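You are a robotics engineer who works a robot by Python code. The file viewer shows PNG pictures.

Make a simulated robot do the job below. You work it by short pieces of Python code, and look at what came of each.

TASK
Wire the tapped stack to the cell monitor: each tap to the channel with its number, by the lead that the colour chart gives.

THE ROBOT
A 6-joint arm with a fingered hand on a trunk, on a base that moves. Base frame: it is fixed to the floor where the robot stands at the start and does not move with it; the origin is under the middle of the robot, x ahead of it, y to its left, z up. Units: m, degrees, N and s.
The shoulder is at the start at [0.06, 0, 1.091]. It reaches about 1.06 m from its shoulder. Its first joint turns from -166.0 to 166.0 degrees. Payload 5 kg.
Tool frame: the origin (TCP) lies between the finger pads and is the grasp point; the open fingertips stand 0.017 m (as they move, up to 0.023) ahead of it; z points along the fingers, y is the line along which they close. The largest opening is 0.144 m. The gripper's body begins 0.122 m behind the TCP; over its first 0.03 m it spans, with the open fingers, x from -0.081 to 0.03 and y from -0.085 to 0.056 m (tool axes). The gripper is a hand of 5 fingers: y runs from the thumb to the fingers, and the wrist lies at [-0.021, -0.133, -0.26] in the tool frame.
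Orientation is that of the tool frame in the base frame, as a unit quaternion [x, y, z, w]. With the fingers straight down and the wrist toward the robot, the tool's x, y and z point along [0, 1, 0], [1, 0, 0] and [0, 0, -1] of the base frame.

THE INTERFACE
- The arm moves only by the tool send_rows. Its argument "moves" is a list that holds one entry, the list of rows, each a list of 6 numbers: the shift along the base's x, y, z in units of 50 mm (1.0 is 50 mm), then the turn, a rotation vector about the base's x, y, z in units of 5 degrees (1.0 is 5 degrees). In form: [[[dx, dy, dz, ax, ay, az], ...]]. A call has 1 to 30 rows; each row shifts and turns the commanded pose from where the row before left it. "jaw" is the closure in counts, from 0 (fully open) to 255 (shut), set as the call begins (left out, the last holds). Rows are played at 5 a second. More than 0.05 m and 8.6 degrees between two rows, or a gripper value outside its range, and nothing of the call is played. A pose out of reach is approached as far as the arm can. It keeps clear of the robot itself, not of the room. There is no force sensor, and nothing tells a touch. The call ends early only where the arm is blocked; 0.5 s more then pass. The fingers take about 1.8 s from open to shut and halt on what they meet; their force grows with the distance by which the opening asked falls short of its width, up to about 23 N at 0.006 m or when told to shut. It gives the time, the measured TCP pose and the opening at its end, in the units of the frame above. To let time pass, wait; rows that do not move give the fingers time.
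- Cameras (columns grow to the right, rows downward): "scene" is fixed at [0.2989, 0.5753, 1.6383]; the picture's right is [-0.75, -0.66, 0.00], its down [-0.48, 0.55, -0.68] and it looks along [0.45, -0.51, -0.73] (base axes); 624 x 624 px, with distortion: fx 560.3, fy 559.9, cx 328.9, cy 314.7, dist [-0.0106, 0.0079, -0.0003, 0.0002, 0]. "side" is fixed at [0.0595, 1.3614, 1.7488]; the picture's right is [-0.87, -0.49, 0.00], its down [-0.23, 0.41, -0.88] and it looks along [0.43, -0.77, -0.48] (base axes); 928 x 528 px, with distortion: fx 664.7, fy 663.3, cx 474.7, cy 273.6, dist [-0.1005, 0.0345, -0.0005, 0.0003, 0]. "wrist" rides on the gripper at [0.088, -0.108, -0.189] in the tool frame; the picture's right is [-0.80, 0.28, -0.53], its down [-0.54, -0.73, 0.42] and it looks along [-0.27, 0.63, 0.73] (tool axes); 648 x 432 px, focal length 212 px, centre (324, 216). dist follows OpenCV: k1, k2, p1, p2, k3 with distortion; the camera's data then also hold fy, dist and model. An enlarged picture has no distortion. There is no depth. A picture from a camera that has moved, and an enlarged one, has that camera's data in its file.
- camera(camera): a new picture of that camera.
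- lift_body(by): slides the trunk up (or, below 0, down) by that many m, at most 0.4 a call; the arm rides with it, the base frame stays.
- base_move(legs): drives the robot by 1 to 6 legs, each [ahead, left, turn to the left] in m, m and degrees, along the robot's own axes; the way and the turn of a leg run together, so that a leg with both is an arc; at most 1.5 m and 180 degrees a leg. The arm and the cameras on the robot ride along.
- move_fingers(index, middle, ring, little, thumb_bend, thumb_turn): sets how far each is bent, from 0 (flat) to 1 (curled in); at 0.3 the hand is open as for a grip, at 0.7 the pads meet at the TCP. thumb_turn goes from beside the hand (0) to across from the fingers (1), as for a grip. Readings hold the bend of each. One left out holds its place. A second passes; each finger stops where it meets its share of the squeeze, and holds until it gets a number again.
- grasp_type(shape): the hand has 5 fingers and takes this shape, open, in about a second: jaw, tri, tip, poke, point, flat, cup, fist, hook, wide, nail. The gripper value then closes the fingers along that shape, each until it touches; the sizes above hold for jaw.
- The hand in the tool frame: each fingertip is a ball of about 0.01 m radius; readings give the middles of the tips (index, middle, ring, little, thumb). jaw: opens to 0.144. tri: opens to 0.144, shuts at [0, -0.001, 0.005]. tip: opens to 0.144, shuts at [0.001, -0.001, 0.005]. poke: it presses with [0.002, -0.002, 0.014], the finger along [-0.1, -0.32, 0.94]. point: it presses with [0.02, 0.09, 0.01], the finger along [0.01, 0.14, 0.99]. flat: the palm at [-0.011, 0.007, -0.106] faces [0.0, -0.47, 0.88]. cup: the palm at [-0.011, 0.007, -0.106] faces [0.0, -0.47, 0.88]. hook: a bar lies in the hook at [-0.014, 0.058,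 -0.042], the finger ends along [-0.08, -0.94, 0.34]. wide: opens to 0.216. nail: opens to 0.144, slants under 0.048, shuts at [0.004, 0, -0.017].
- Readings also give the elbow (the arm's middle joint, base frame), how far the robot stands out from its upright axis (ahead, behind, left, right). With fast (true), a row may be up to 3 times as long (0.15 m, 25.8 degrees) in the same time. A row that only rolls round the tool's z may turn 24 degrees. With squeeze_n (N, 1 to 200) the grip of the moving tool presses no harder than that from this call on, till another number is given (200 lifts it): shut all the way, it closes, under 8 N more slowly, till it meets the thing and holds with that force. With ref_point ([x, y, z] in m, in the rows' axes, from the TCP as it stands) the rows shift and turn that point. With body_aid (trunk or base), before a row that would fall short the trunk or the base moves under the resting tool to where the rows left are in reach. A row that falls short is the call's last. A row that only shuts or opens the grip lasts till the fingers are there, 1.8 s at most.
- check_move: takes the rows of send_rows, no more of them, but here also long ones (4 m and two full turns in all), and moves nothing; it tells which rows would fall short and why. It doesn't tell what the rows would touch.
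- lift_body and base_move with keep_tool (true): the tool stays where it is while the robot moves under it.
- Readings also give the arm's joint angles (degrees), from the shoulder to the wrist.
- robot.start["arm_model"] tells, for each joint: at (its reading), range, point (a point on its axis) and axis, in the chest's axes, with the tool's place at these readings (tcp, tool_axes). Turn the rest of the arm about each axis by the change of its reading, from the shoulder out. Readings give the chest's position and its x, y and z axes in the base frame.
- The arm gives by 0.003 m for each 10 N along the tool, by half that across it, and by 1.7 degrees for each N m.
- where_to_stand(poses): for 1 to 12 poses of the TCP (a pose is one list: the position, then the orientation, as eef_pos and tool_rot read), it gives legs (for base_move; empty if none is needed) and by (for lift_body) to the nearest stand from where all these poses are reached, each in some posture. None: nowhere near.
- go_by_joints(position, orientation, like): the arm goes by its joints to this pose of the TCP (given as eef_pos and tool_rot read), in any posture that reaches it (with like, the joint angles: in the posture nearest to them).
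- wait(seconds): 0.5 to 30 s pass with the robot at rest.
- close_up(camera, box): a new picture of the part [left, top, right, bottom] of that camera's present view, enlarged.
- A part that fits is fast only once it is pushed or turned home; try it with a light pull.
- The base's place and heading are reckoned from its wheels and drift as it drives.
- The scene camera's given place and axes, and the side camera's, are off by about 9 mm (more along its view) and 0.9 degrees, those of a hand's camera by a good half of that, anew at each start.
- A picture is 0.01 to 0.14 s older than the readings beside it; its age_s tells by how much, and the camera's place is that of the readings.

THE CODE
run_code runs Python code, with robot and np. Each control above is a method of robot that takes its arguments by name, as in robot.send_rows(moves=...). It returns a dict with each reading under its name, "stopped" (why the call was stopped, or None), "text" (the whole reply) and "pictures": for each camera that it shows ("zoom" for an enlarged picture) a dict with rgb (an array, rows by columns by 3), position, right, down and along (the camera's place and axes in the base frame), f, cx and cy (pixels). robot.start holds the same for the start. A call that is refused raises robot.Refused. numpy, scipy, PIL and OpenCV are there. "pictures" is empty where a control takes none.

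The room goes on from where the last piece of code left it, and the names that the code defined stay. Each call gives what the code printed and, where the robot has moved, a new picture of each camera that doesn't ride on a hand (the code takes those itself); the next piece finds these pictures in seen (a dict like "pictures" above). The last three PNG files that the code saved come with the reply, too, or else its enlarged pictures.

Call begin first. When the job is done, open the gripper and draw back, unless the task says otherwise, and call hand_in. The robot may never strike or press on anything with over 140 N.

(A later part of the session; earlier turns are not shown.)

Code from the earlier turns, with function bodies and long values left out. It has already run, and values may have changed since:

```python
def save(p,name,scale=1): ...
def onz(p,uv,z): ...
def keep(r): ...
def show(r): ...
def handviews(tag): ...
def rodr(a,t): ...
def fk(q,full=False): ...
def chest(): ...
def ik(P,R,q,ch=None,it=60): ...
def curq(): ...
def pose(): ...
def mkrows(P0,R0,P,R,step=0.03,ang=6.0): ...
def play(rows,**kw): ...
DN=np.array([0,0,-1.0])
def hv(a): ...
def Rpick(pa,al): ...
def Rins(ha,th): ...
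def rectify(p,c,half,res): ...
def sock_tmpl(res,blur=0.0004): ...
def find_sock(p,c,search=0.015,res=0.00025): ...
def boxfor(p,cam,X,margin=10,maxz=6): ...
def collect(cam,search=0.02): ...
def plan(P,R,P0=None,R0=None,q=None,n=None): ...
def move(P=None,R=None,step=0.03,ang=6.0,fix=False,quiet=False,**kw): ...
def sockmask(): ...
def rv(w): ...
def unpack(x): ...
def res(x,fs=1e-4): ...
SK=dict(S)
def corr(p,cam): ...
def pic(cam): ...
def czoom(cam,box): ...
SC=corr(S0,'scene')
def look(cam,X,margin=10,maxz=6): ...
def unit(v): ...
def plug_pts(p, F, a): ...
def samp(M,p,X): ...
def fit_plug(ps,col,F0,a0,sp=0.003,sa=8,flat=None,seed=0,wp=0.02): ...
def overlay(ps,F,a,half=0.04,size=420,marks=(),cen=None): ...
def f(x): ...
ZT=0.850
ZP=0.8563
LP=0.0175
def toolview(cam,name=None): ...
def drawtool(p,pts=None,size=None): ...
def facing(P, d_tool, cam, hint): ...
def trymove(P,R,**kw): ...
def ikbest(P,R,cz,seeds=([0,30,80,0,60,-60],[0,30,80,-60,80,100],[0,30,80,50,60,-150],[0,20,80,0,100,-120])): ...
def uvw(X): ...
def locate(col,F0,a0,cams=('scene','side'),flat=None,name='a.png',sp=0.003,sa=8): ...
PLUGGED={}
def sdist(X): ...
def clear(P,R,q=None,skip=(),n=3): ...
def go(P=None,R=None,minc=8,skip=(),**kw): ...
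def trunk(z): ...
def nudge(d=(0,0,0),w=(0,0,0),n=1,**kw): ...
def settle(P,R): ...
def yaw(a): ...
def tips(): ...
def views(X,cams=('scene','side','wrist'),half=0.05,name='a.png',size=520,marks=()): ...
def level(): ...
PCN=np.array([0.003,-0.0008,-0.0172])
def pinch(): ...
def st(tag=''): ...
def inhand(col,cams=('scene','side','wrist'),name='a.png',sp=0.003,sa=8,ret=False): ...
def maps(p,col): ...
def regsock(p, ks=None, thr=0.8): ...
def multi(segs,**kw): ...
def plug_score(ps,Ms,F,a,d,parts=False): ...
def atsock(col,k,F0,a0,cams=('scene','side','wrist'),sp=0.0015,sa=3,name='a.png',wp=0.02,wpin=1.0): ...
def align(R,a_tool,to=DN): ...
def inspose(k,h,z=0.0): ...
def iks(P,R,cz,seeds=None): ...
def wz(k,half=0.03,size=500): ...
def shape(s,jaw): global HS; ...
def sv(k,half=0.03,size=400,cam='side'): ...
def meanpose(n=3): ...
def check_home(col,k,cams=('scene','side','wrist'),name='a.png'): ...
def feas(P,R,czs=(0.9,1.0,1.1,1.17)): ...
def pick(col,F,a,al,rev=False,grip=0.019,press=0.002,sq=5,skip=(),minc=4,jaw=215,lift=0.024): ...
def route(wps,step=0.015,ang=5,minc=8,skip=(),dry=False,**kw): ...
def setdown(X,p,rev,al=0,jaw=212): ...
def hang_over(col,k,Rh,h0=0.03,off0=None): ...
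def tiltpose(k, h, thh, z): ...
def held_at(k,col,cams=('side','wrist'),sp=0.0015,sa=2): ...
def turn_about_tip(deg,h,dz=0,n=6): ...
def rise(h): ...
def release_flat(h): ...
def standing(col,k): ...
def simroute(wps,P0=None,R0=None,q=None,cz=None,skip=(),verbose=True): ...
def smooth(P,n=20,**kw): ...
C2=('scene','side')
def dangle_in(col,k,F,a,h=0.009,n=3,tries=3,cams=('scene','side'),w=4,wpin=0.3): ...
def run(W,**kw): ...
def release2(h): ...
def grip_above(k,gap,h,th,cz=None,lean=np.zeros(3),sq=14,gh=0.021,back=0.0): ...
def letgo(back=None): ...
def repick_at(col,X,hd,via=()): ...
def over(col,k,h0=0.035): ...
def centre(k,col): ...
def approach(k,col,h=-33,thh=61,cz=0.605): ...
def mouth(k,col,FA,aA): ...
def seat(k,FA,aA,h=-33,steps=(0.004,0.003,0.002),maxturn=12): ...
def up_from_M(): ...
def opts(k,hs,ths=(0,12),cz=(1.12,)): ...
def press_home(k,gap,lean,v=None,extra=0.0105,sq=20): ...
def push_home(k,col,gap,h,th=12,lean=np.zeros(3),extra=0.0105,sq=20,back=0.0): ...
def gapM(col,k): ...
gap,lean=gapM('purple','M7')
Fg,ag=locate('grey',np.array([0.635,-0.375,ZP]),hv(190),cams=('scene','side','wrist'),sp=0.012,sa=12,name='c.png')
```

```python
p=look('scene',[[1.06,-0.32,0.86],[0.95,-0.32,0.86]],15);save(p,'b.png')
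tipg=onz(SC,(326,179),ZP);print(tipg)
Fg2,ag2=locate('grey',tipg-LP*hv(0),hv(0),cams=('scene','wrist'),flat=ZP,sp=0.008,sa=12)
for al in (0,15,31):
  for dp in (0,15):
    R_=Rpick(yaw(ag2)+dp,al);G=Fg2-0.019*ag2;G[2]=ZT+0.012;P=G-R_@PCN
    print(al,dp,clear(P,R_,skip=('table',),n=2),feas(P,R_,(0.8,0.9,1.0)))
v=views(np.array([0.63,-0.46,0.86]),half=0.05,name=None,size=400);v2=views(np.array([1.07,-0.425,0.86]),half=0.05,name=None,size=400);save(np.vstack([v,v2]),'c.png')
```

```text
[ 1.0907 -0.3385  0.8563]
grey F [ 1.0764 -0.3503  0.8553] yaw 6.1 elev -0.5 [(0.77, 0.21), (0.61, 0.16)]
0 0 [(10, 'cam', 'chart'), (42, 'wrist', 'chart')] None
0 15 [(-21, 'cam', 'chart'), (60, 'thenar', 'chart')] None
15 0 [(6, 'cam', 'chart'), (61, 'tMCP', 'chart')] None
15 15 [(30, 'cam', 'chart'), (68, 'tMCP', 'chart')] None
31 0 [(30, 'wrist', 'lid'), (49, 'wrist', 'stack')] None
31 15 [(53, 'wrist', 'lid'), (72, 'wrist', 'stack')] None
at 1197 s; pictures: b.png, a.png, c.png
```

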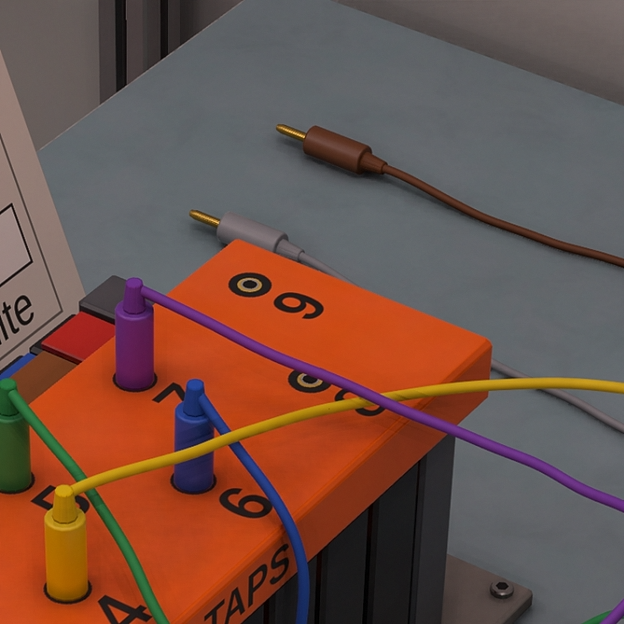

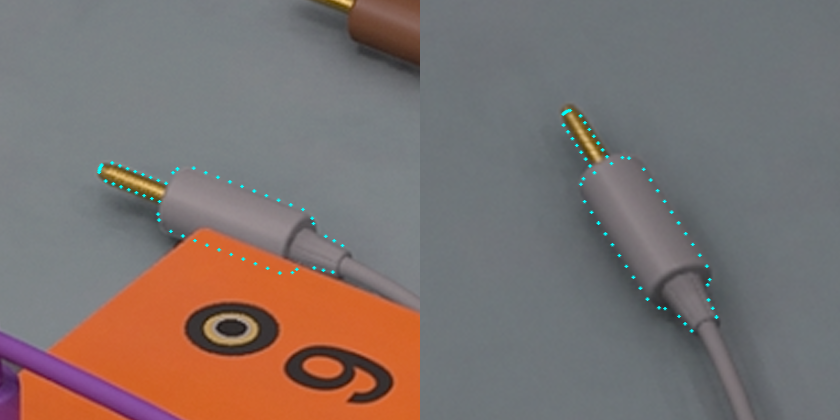

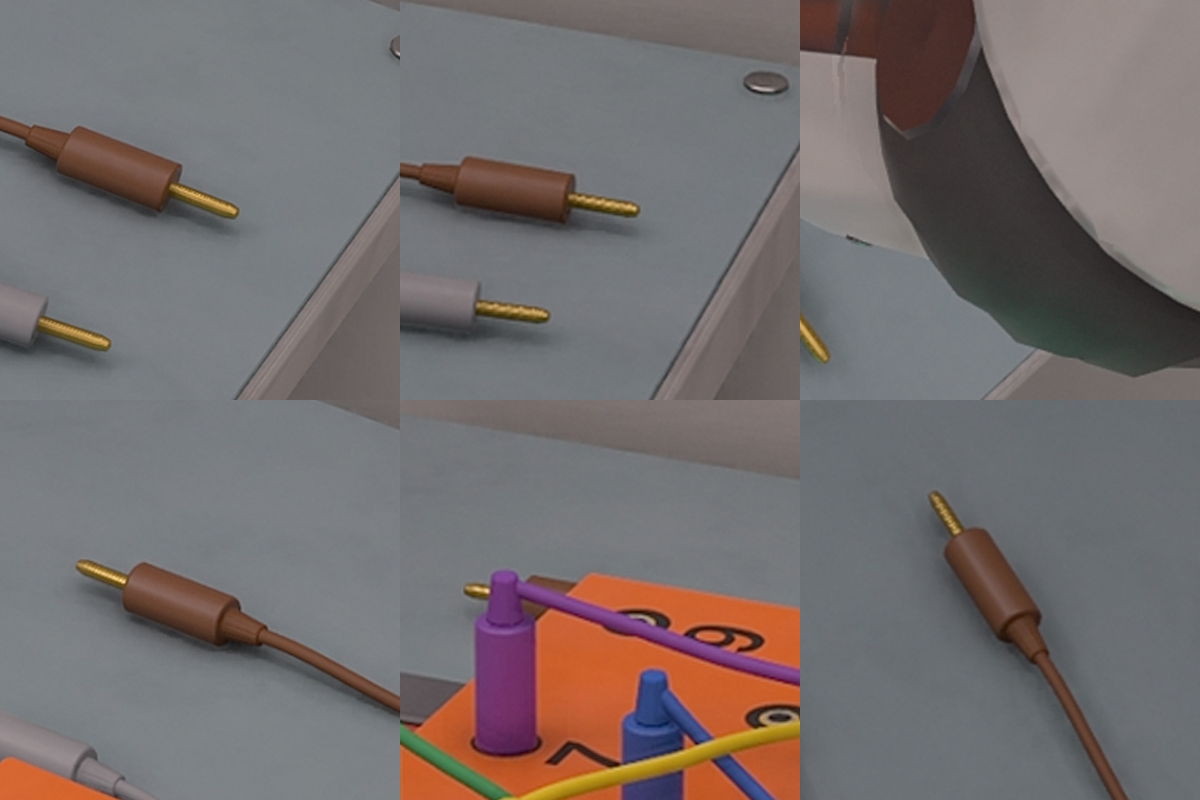

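```python
route([([0.66,-0.37,1.12],Rpick(15,0))],step=0.03)
shape('nail',215)
Fg,ag=locate('grey',Fg,ag,cams=('scene','side','wrist'),flat=ZP,sp=0.002,sa=4,name='c.png')
pick('grey',Fg,ag,0,rev=True,grip=0.016)
```

```text
grey F [ 0.6378 -0.3955  0.8562] yaw -168.4 elev -0.8 [(0.98, 0.21), (0.87, 0.12), (0.84, 0.38)]
clear [(112, 'tMCP', 'monitor'), (123, 'thenar', 'monitor')]
down pinch [ 0.6547 -0.3923  0.8606] h 9.8 11.4 w 0.0232 [0.0036, 0.0212, -0.0156] [0.003, -0.0226, -0.0174] cmd-meas [-1.3  2.  -0.7] [ 0.4 -0.1 -0.2]
shut pinch [ 0.6545 -0.39    0.8611] h 10.1 12.2 w 0.0068 [0.0055, 0.011, -0.0159] [0.0024, -0.0174, -0.0182] cmd-meas [-1.   2.2 -0.7] [ 0.3  0.  -0.1]
up pinch [ 0.6542 -0.3876  0.8829] h 31.2 34.5 w 0.0042 [0.0047, 0.0099, -0.0148] [0.0024, -0.0174, -0.0182] cmd-meas [-1.2  0.3  1. ] [ 0.4 -0.1 -0.2]
inhand F [-15.1  -2.1 -13. ] theta -88.2 side 4.0 grip at -18.8 off [-0.1 -0.3 -2.9] w 0.0038 [(0.84, 0.07), (0.8, 0.2), (0.52, 0.13)]
at 1213 s; pictures: scene, side, c.png, a.png
```

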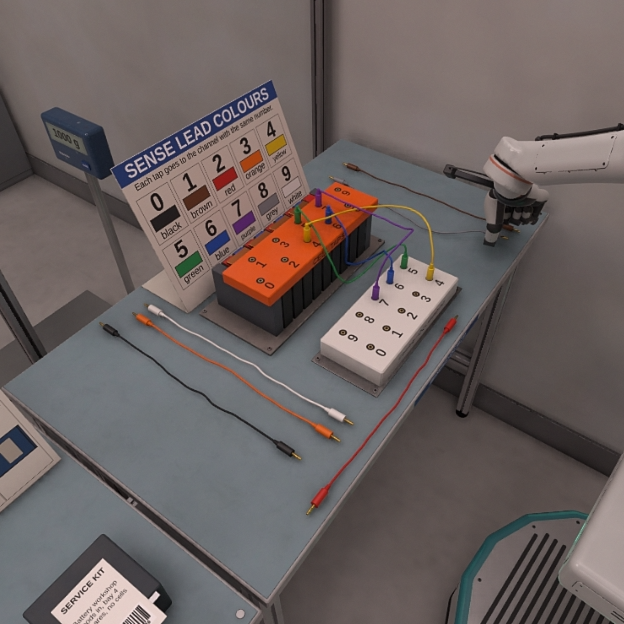

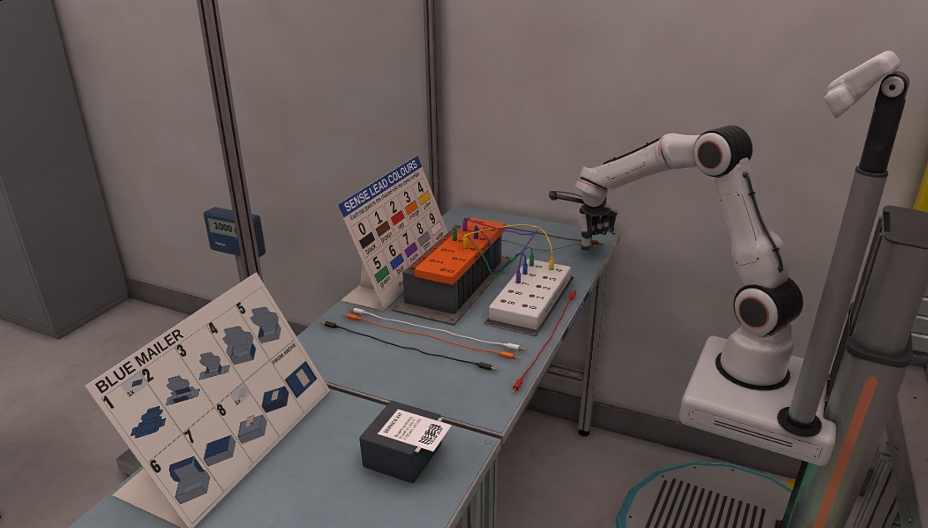

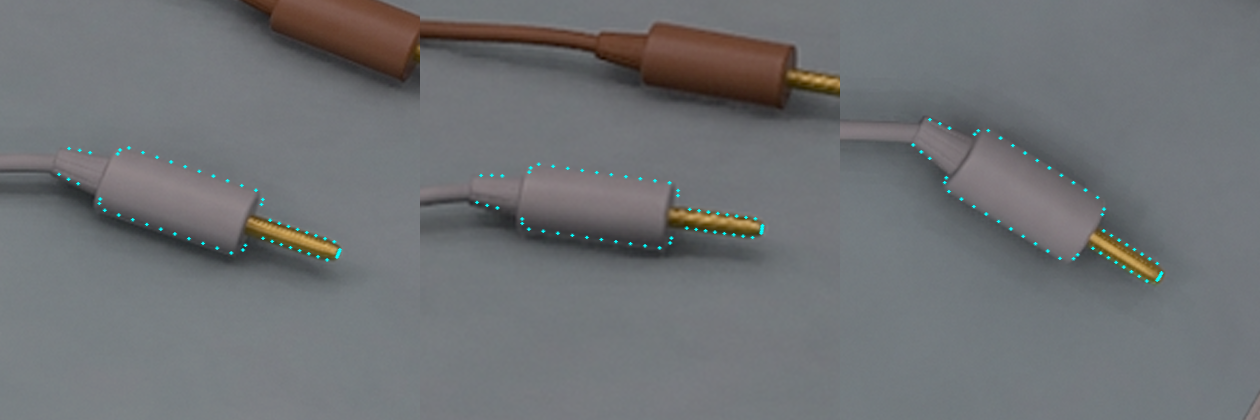

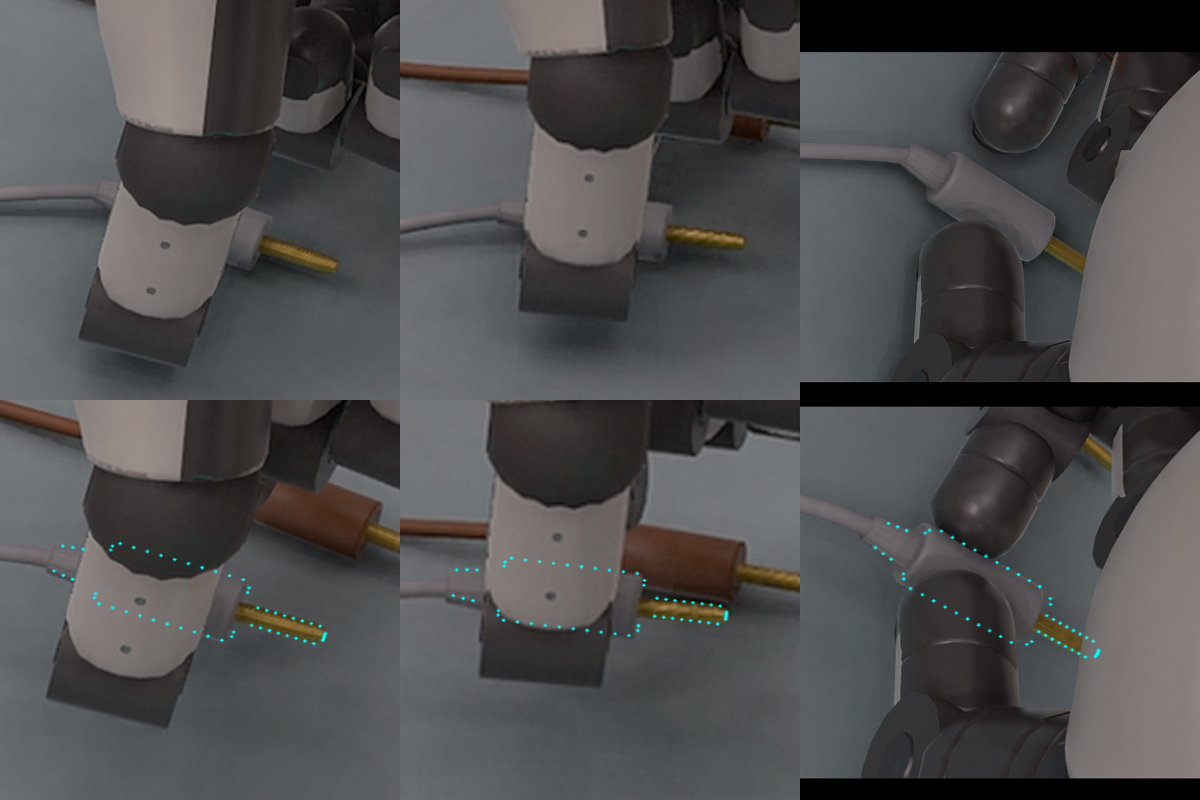

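```python
run([([0.62,-0.39,0.98],Rpick(10,-5)),([0.53,-0.39,1.11],Rpick(10,-15))],step=0.012);st()
_=views(np.array([0.78,-0.37,0.9]),cams=C2,half=0.2,name='b.png',size=700)
```

```text
pinch [ 0.5372 -0.3867  1.1243] h 272.4 276.2 w 0.0038 [0.0047, 0.0099, -0.0148] [0.0024, -0.0174, -0.0182] cmd-meas [-0.2  1.8  0.7] [ 0.1 -0.1 -0.1]
at 1219 s; pictures: scene, side, b.png
```

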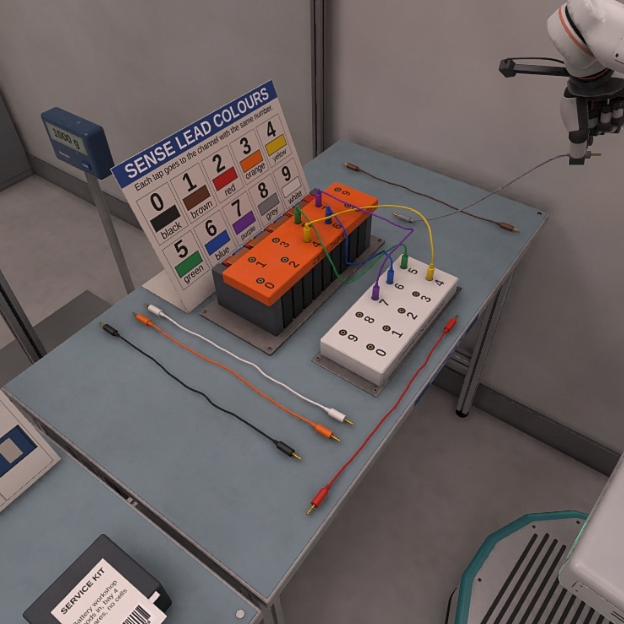

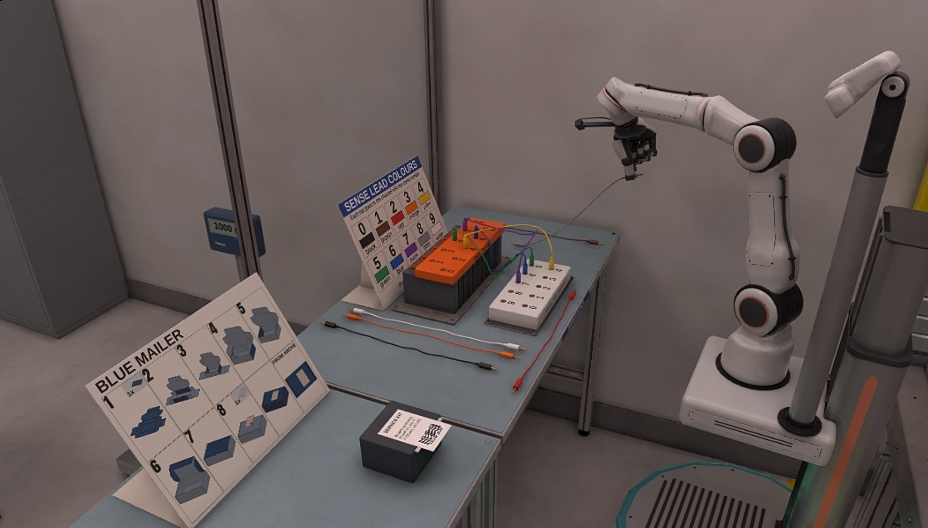

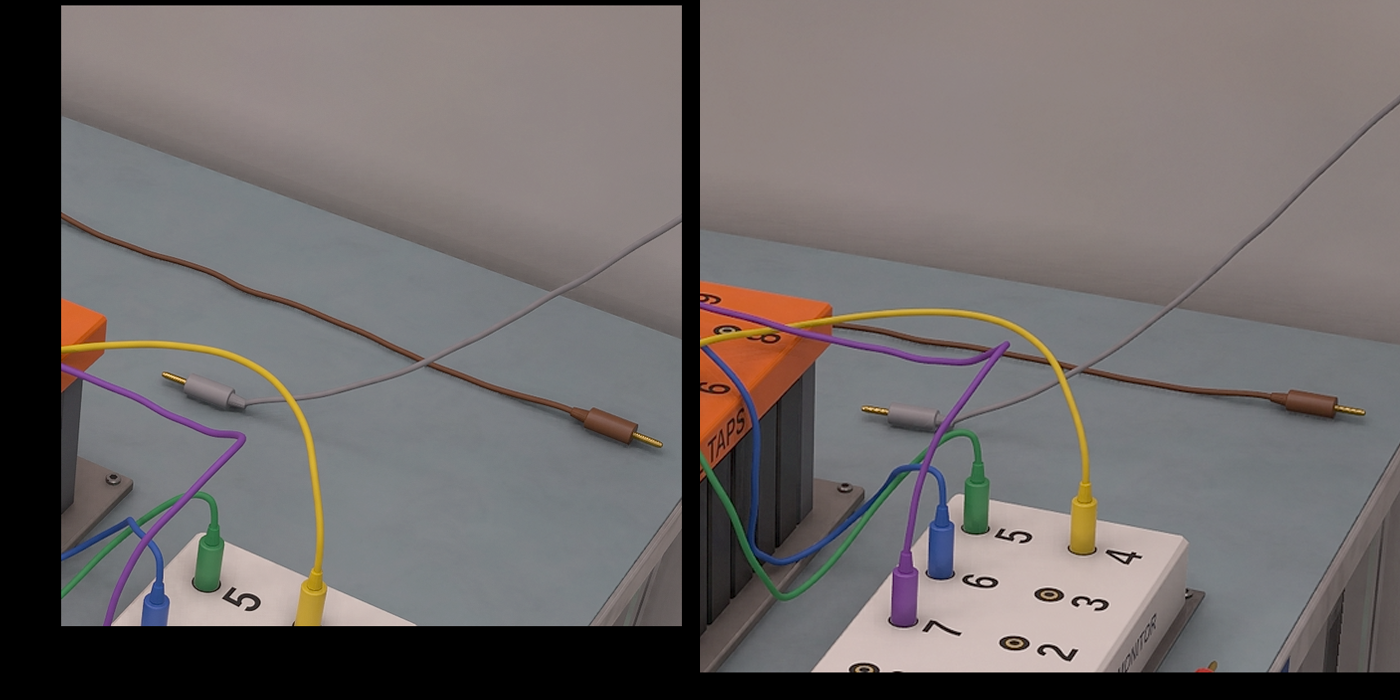

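```python
v1=views(pinch()+[0.02,0,0],half=0.05,name=None,size=450)
v2=views(np.array([0.835,-0.35,0.86]),half=0.05,name=None,size=450)
run([([0.53,-0.39,1.11],Rpick(10,20))])
v3=views(pinch()+[0.02,0,0],half=0.05,name=None,size=450)
save(np.vstack([v1,v2,v3]),'b.png');st()
```

```text
pinch [ 0.5282 -0.3884  1.1251] h 273.9 276.3 w 0.0038 [0.0047, 0.0099, -0.0148] [0.0024, -0.0174, -0.0182] cmd-meas [-1.1  1.7  1.6] [-0.1 -0.  -0.1]
at 1221 s; pictures: scene, side, b.png
```

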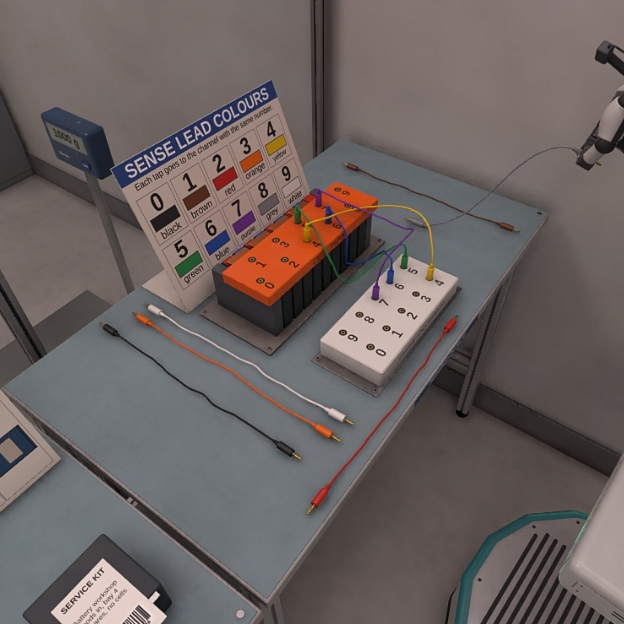

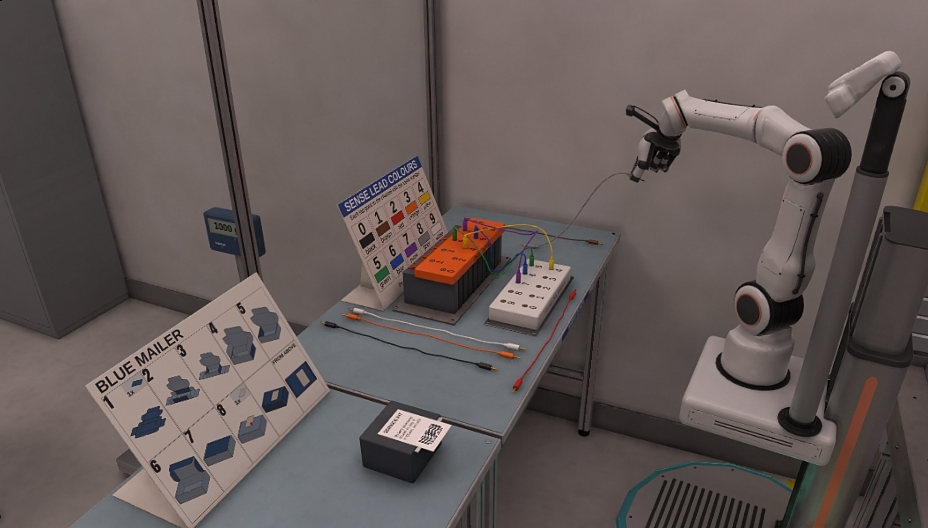

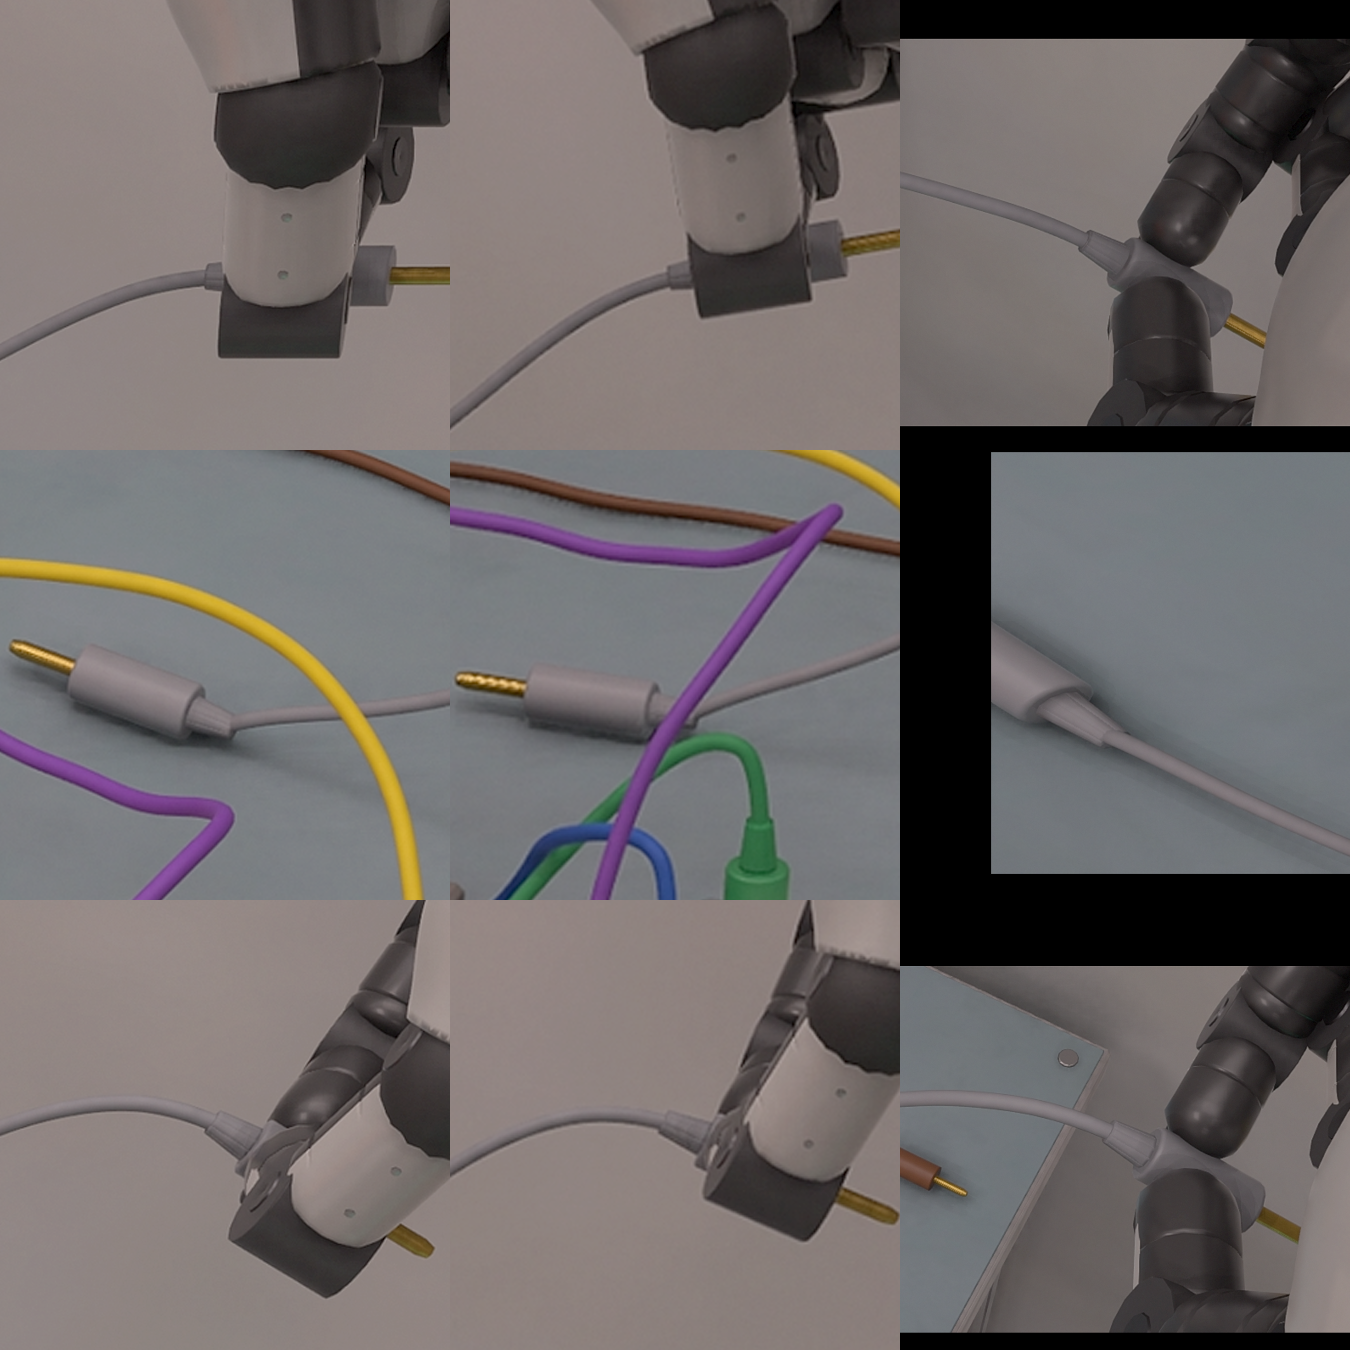

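```python
W=[([0.58,-0.37,1.2],Rpick(30,-20)),([0.65,-0.32,1.27],Rpick(80,-35)),([0.66,-0.29,1.30],Rpick(120,-40)),([0.66,-0.29,1.26],Rpick(125,-40)),([0.67,-0.35,1.15],Rpick(130,-30)),([0.68,-0.40,1.02],Rpick(135,-15)),([0.74,-0.385,0.92],Rpick(135,-3))]
simroute(W)
run(W,step=0.014,ang=5);st()
_=views(np.array([0.72,-0.33,0.88]),cams=C2,half=0.16,name='b.png',size=700)
```

```text
[ 0.58 -0.37  1.2 ] [ 20.  11.  69. -67.  97.   3.] True step 5 minJ5 56 (180, 'iPIP', 'wall')
[ 0.65 -0.32  1.27] [ 16.   5.  70. -48.  74. -35.] True step 4 minJ5 74 (215, 'rPIP', 'wall')
[ 0.66 -0.29  1.3 ] [ 26.  -2.  75.  -3.  66. -90.] True step 7 minJ5 63 (284, 'lPIP', 'wall')
[ 0.66 -0.29  1.26] [ 29.  -3.  83.   6.  62. -99.] True step 5 minJ5 62 (310, 'tIP', 'wall')
[ 0.67 -0.35  1.15] [  38.    8.   82.   17.   69. -117.] True step 3 minJ5 63 (239, 'wrist', 'wall')
[ 0.68 -0.4   1.02] [  43.   28.   70.   15.   83. -126.] True step 4 minJ5 71 (124, 'wrist', 'wall')
[ 0.74  -0.385  0.92 ] [  39.   49.   50.   11.   91. -119.] True step 5 minJ5 84 (74, 'itip', 'table')
 pinch [ 0.7373 -0.3876  0.9377] h 87.0 88.4 w 0.0043 [0.0056, 0.0093, -0.0161] [0.0032, -0.017, -0.0175] cmd-meas [-3.9  3.5 -1.2] [-0.1  0.4 -0.3]
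at 1235 s; pictures: scene, side, b.png
```

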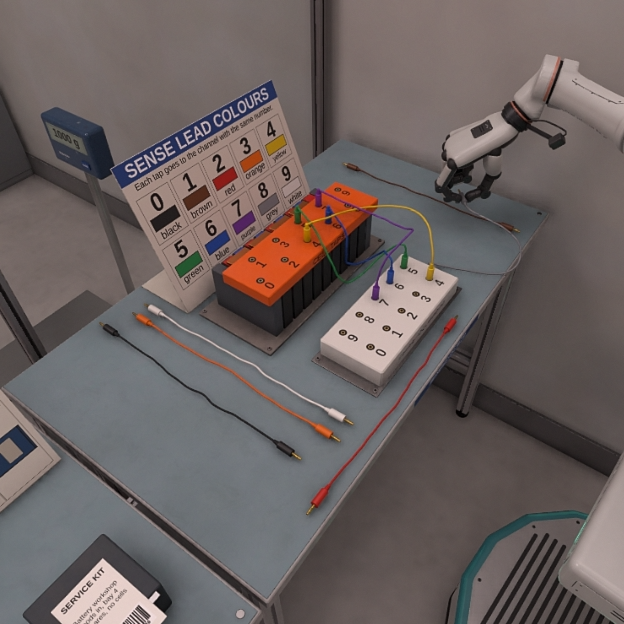

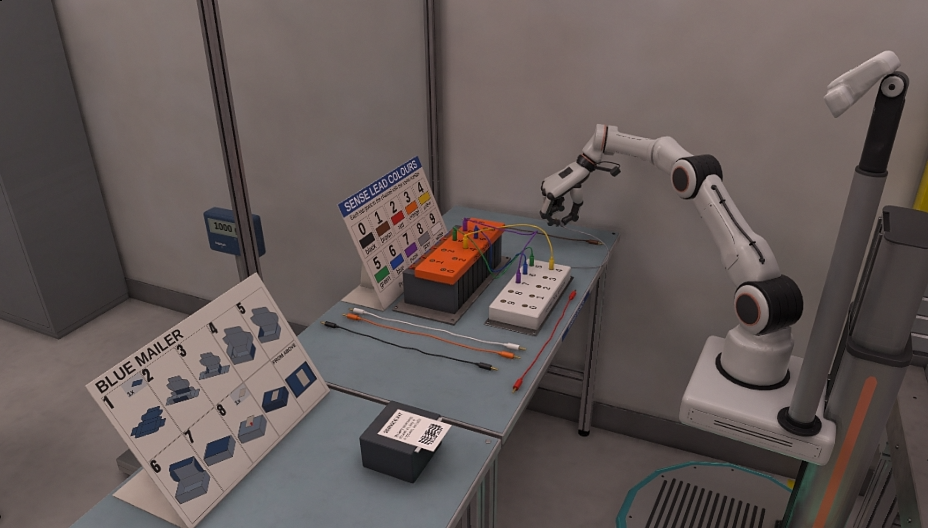

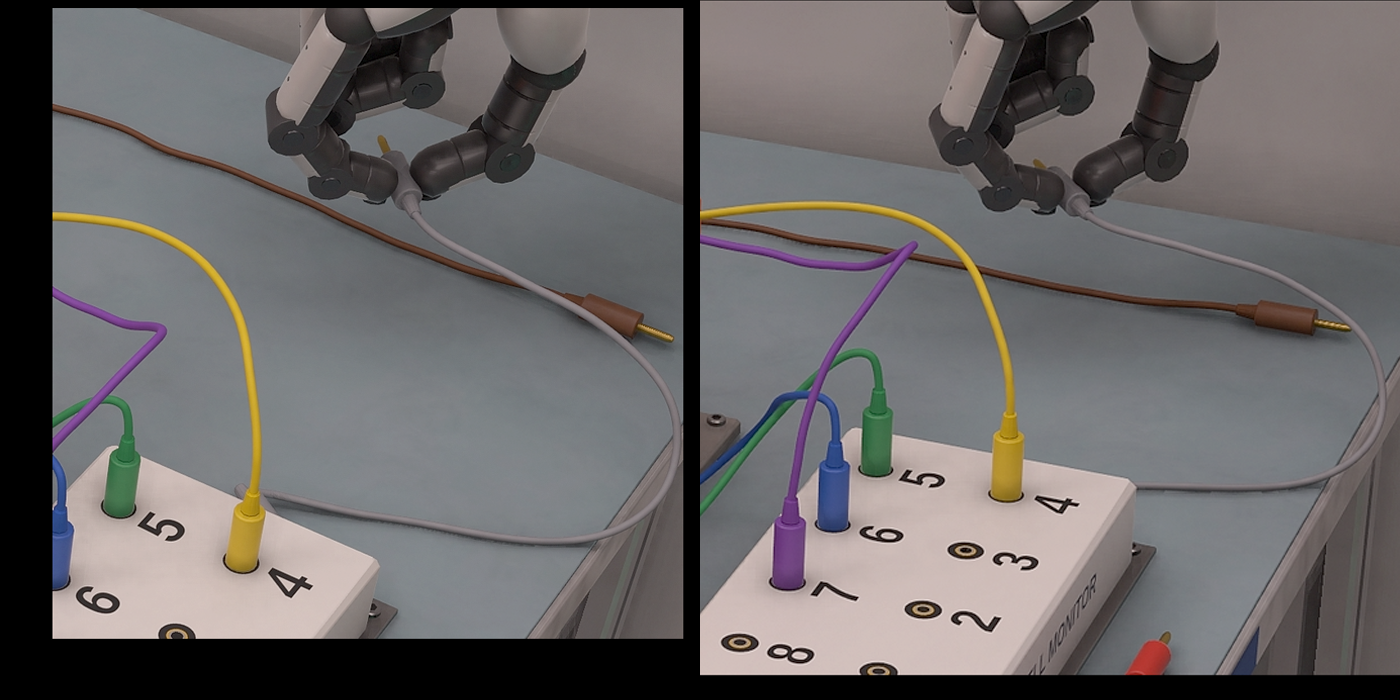

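```python
run([([0.78,-0.37,0.90],Rpick(132,-2))])
setdown([0.778,-0.37],-48,True,al=0,jaw=215)
run([([0.76,-0.38,0.99],Rpick(110,0))],step=0.02)
Fp,ap=locate('grey',np.array([0.778,-0.37,ZP])+0.018*hv(-40),hv(-40),cams=('scene','side','wrist'),sp=0.005,sa=14)
R2=Rpick(yaw(ap),31);P2=Fp-0.02*ap-R2@PCN
simroute([([0.76,-0.39,1.02],Rpick(50,0)),([0.76,-0.39,1.02],Rpick(-10,15)),(P2+[0,0,0.08],R2),(P2+[0,0,0.005],R2)],skip=('table',))
```

```text
set pinch [ 0.7758 -0.3702  0.8629] h 12.2 13.6 w 0.0043 [0.0056, 0.0093, -0.0161] [0.0032, -0.017, -0.0175] cmd-meas [-2.4  1.2  0. ] [ 0.1 -0.2  0.2]
grey F [ 0.7768 -0.3932  0.8653] yaw -53.3 elev -9.1 [(0.01, 0.03), (0.68, 0.13), (0.01, 0.03)]
[ 0.76 -0.39  1.02] [ 27.  27.  71. -25.  54.   4.] True step 7 minJ5 51 (139, 'wrist', 'wall')
[ 0.76 -0.39  1.02] [ 19.  31.  67. -60.  79.  76.] True step 6 minJ5 54 (142, 'tIP', 'lid')
[ 0.768 -0.383  0.932] [ 11.  48.  56. -79. 104. 119.] True step 5 minJ5 80 (96, 'heel', 'lid')
[ 0.768 -0.383  0.857] [ 11.  52.  61. -76.  96. 128.] True step 3 minJ5 96 (50, 'wrist', 'lid')
at 1243 s; pictures: scene, side, a.png
```

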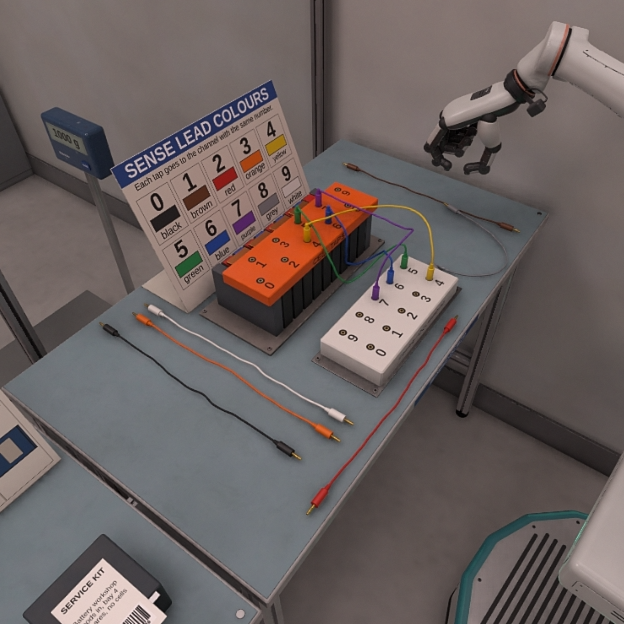

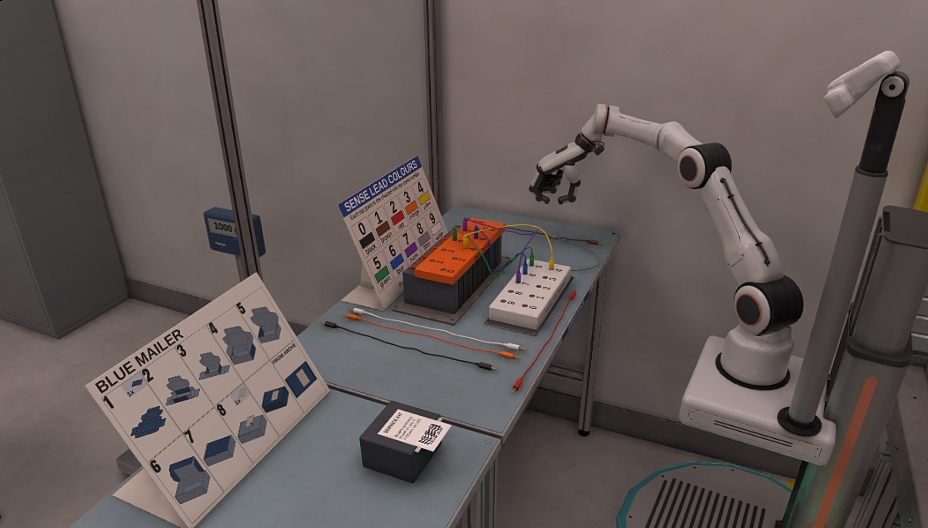

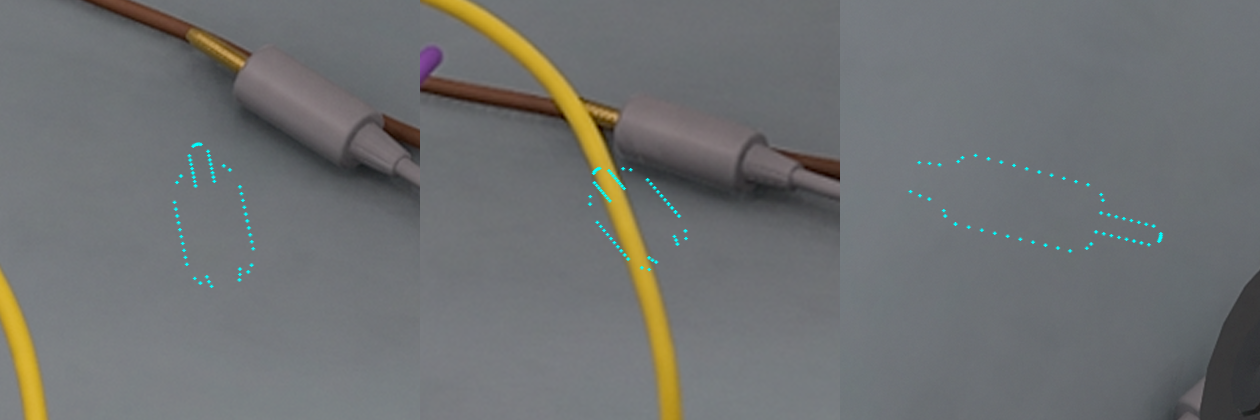

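```python
run([([0.74,-0.38,1.02],Rpick(50,0)),([0.74,-0.40,1.02],Rpick(0,10))],step=0.025,ang=7)
Fp,ap=locate('grey',np.array([0.785,-0.435,ZP]),hv(-13),cams=('scene','side','wrist'),flat=ZP,sp=0.01,sa=10)
_=views(np.array([0.74,-0.40,0.86]),half=0.12,name='b.png',size=600)
```

```text
grey F [ 0.7967 -0.4418  0.8574] yaw -10.5 elev 0.0 [(0.5, 0.13), (0.69, 0.14), (0.87, 0.63)]
at 1247 s; pictures: scene, side, a.png, b.png
```

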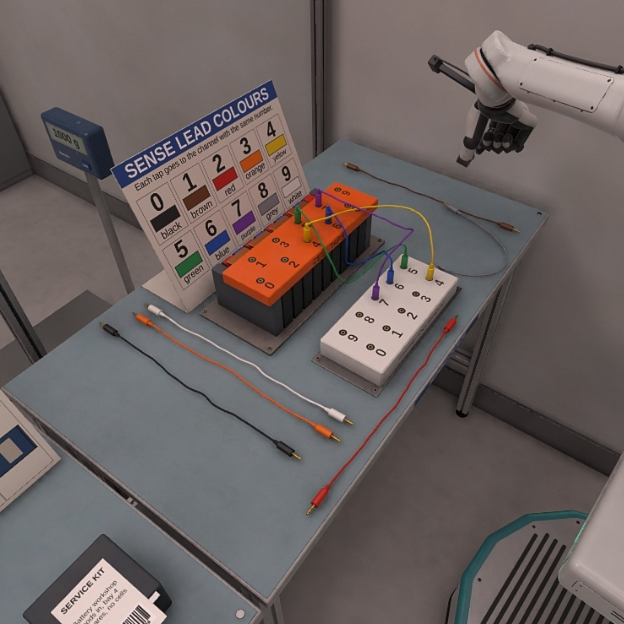

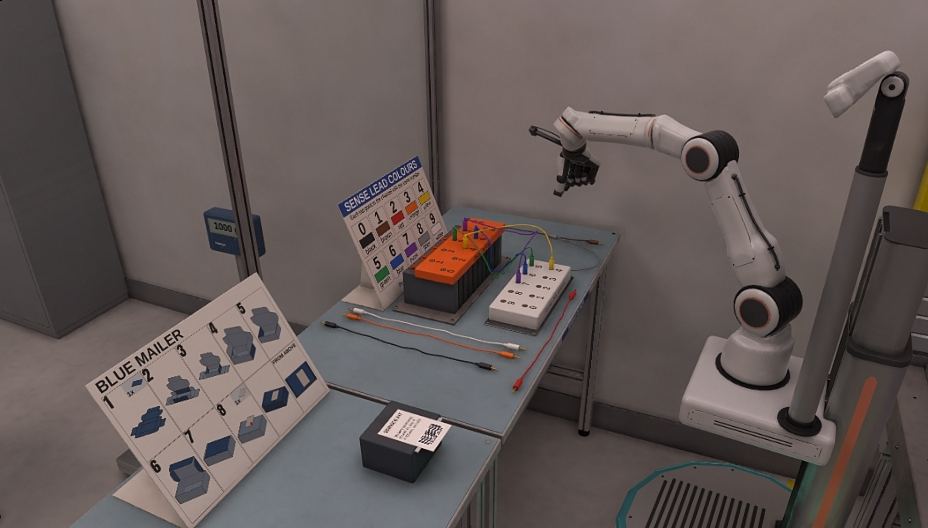

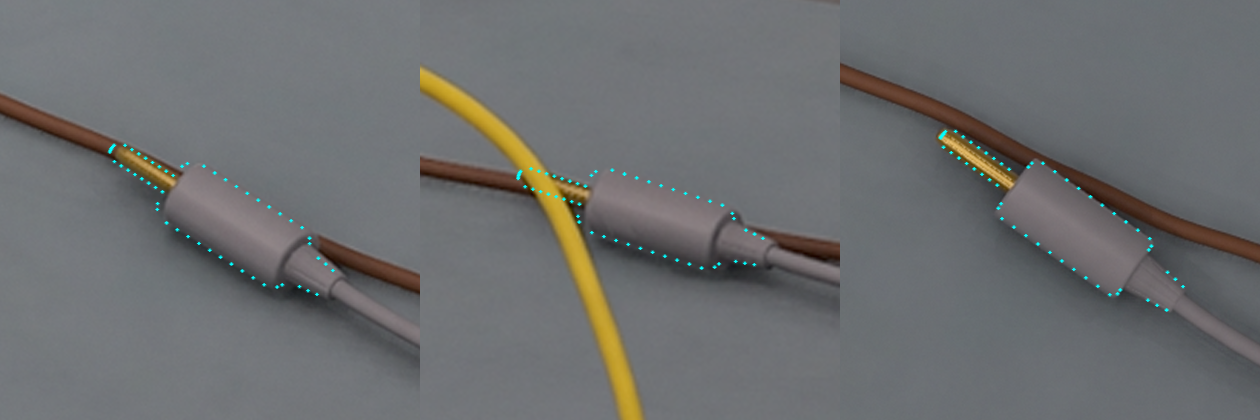

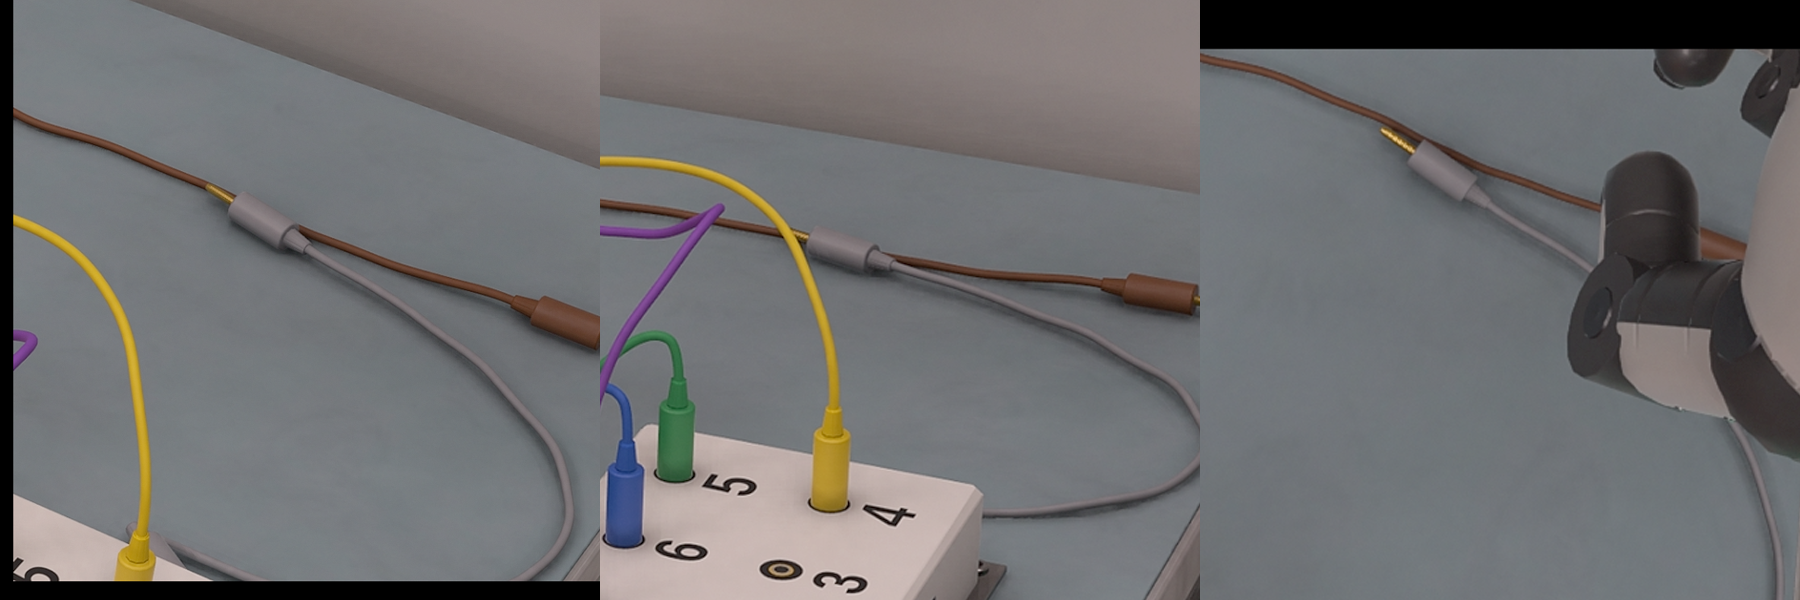

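```python
Fp,ap=locate('grey',Fp,ap,cams=('scene','side','wrist'),flat=ZP,sp=0.002,sa=4,name='b.png')
pick('grey',Fp,ap,20,grip=0.017,press=-0.0025,lift=0.03)
```

```text
grey F [ 0.7967 -0.4418  0.8574] yaw -10.6 elev -0.0 [(0.5, 0.14), (0.7, 0.14), (0.88, 0.65)]
clear [(109, 'iPIP', 'wall'), (125, 'cam', 'lid')]
down pinch [ 0.78   -0.44    0.8655] h 14.7 16.2 w 0.0229 [0.0042, 0.0218, -0.0161] [0.0026, -0.0235, -0.0182] cmd-meas [-1.4  2.  -1.6] [-0.1  0.  -0.3]
shut pinch [ 0.7824 -0.4384  0.8652] h 14.3 16.1 w 0.0033 [0.0053, 0.0111, -0.0148] [0.004, -0.0165, -0.0171] cmd-meas [-1.9  1.9 -2. ] [-0.1  0.  -0.3]
up pinch [ 0.7819 -0.4395  0.8933] h 42.4 44.2 w 0.0036 [0.0053, 0.0111, -0.0148] [0.004, -0.0165, -0.0171] cmd-meas [-1.4  3.  -0.1] [-0.2  0.1 -0.3]
inhand F [16.3 -3.6 -5.4] theta 67.4 side -1.1 grip at -14.8 off [ 2.   0.6 -4.9] w 0.0036 [(0.03, 0.07), (0.03, 0.06), (1.13, 0.18)]
at 1257 s; pictures: scene, side, b.png, a.png
```

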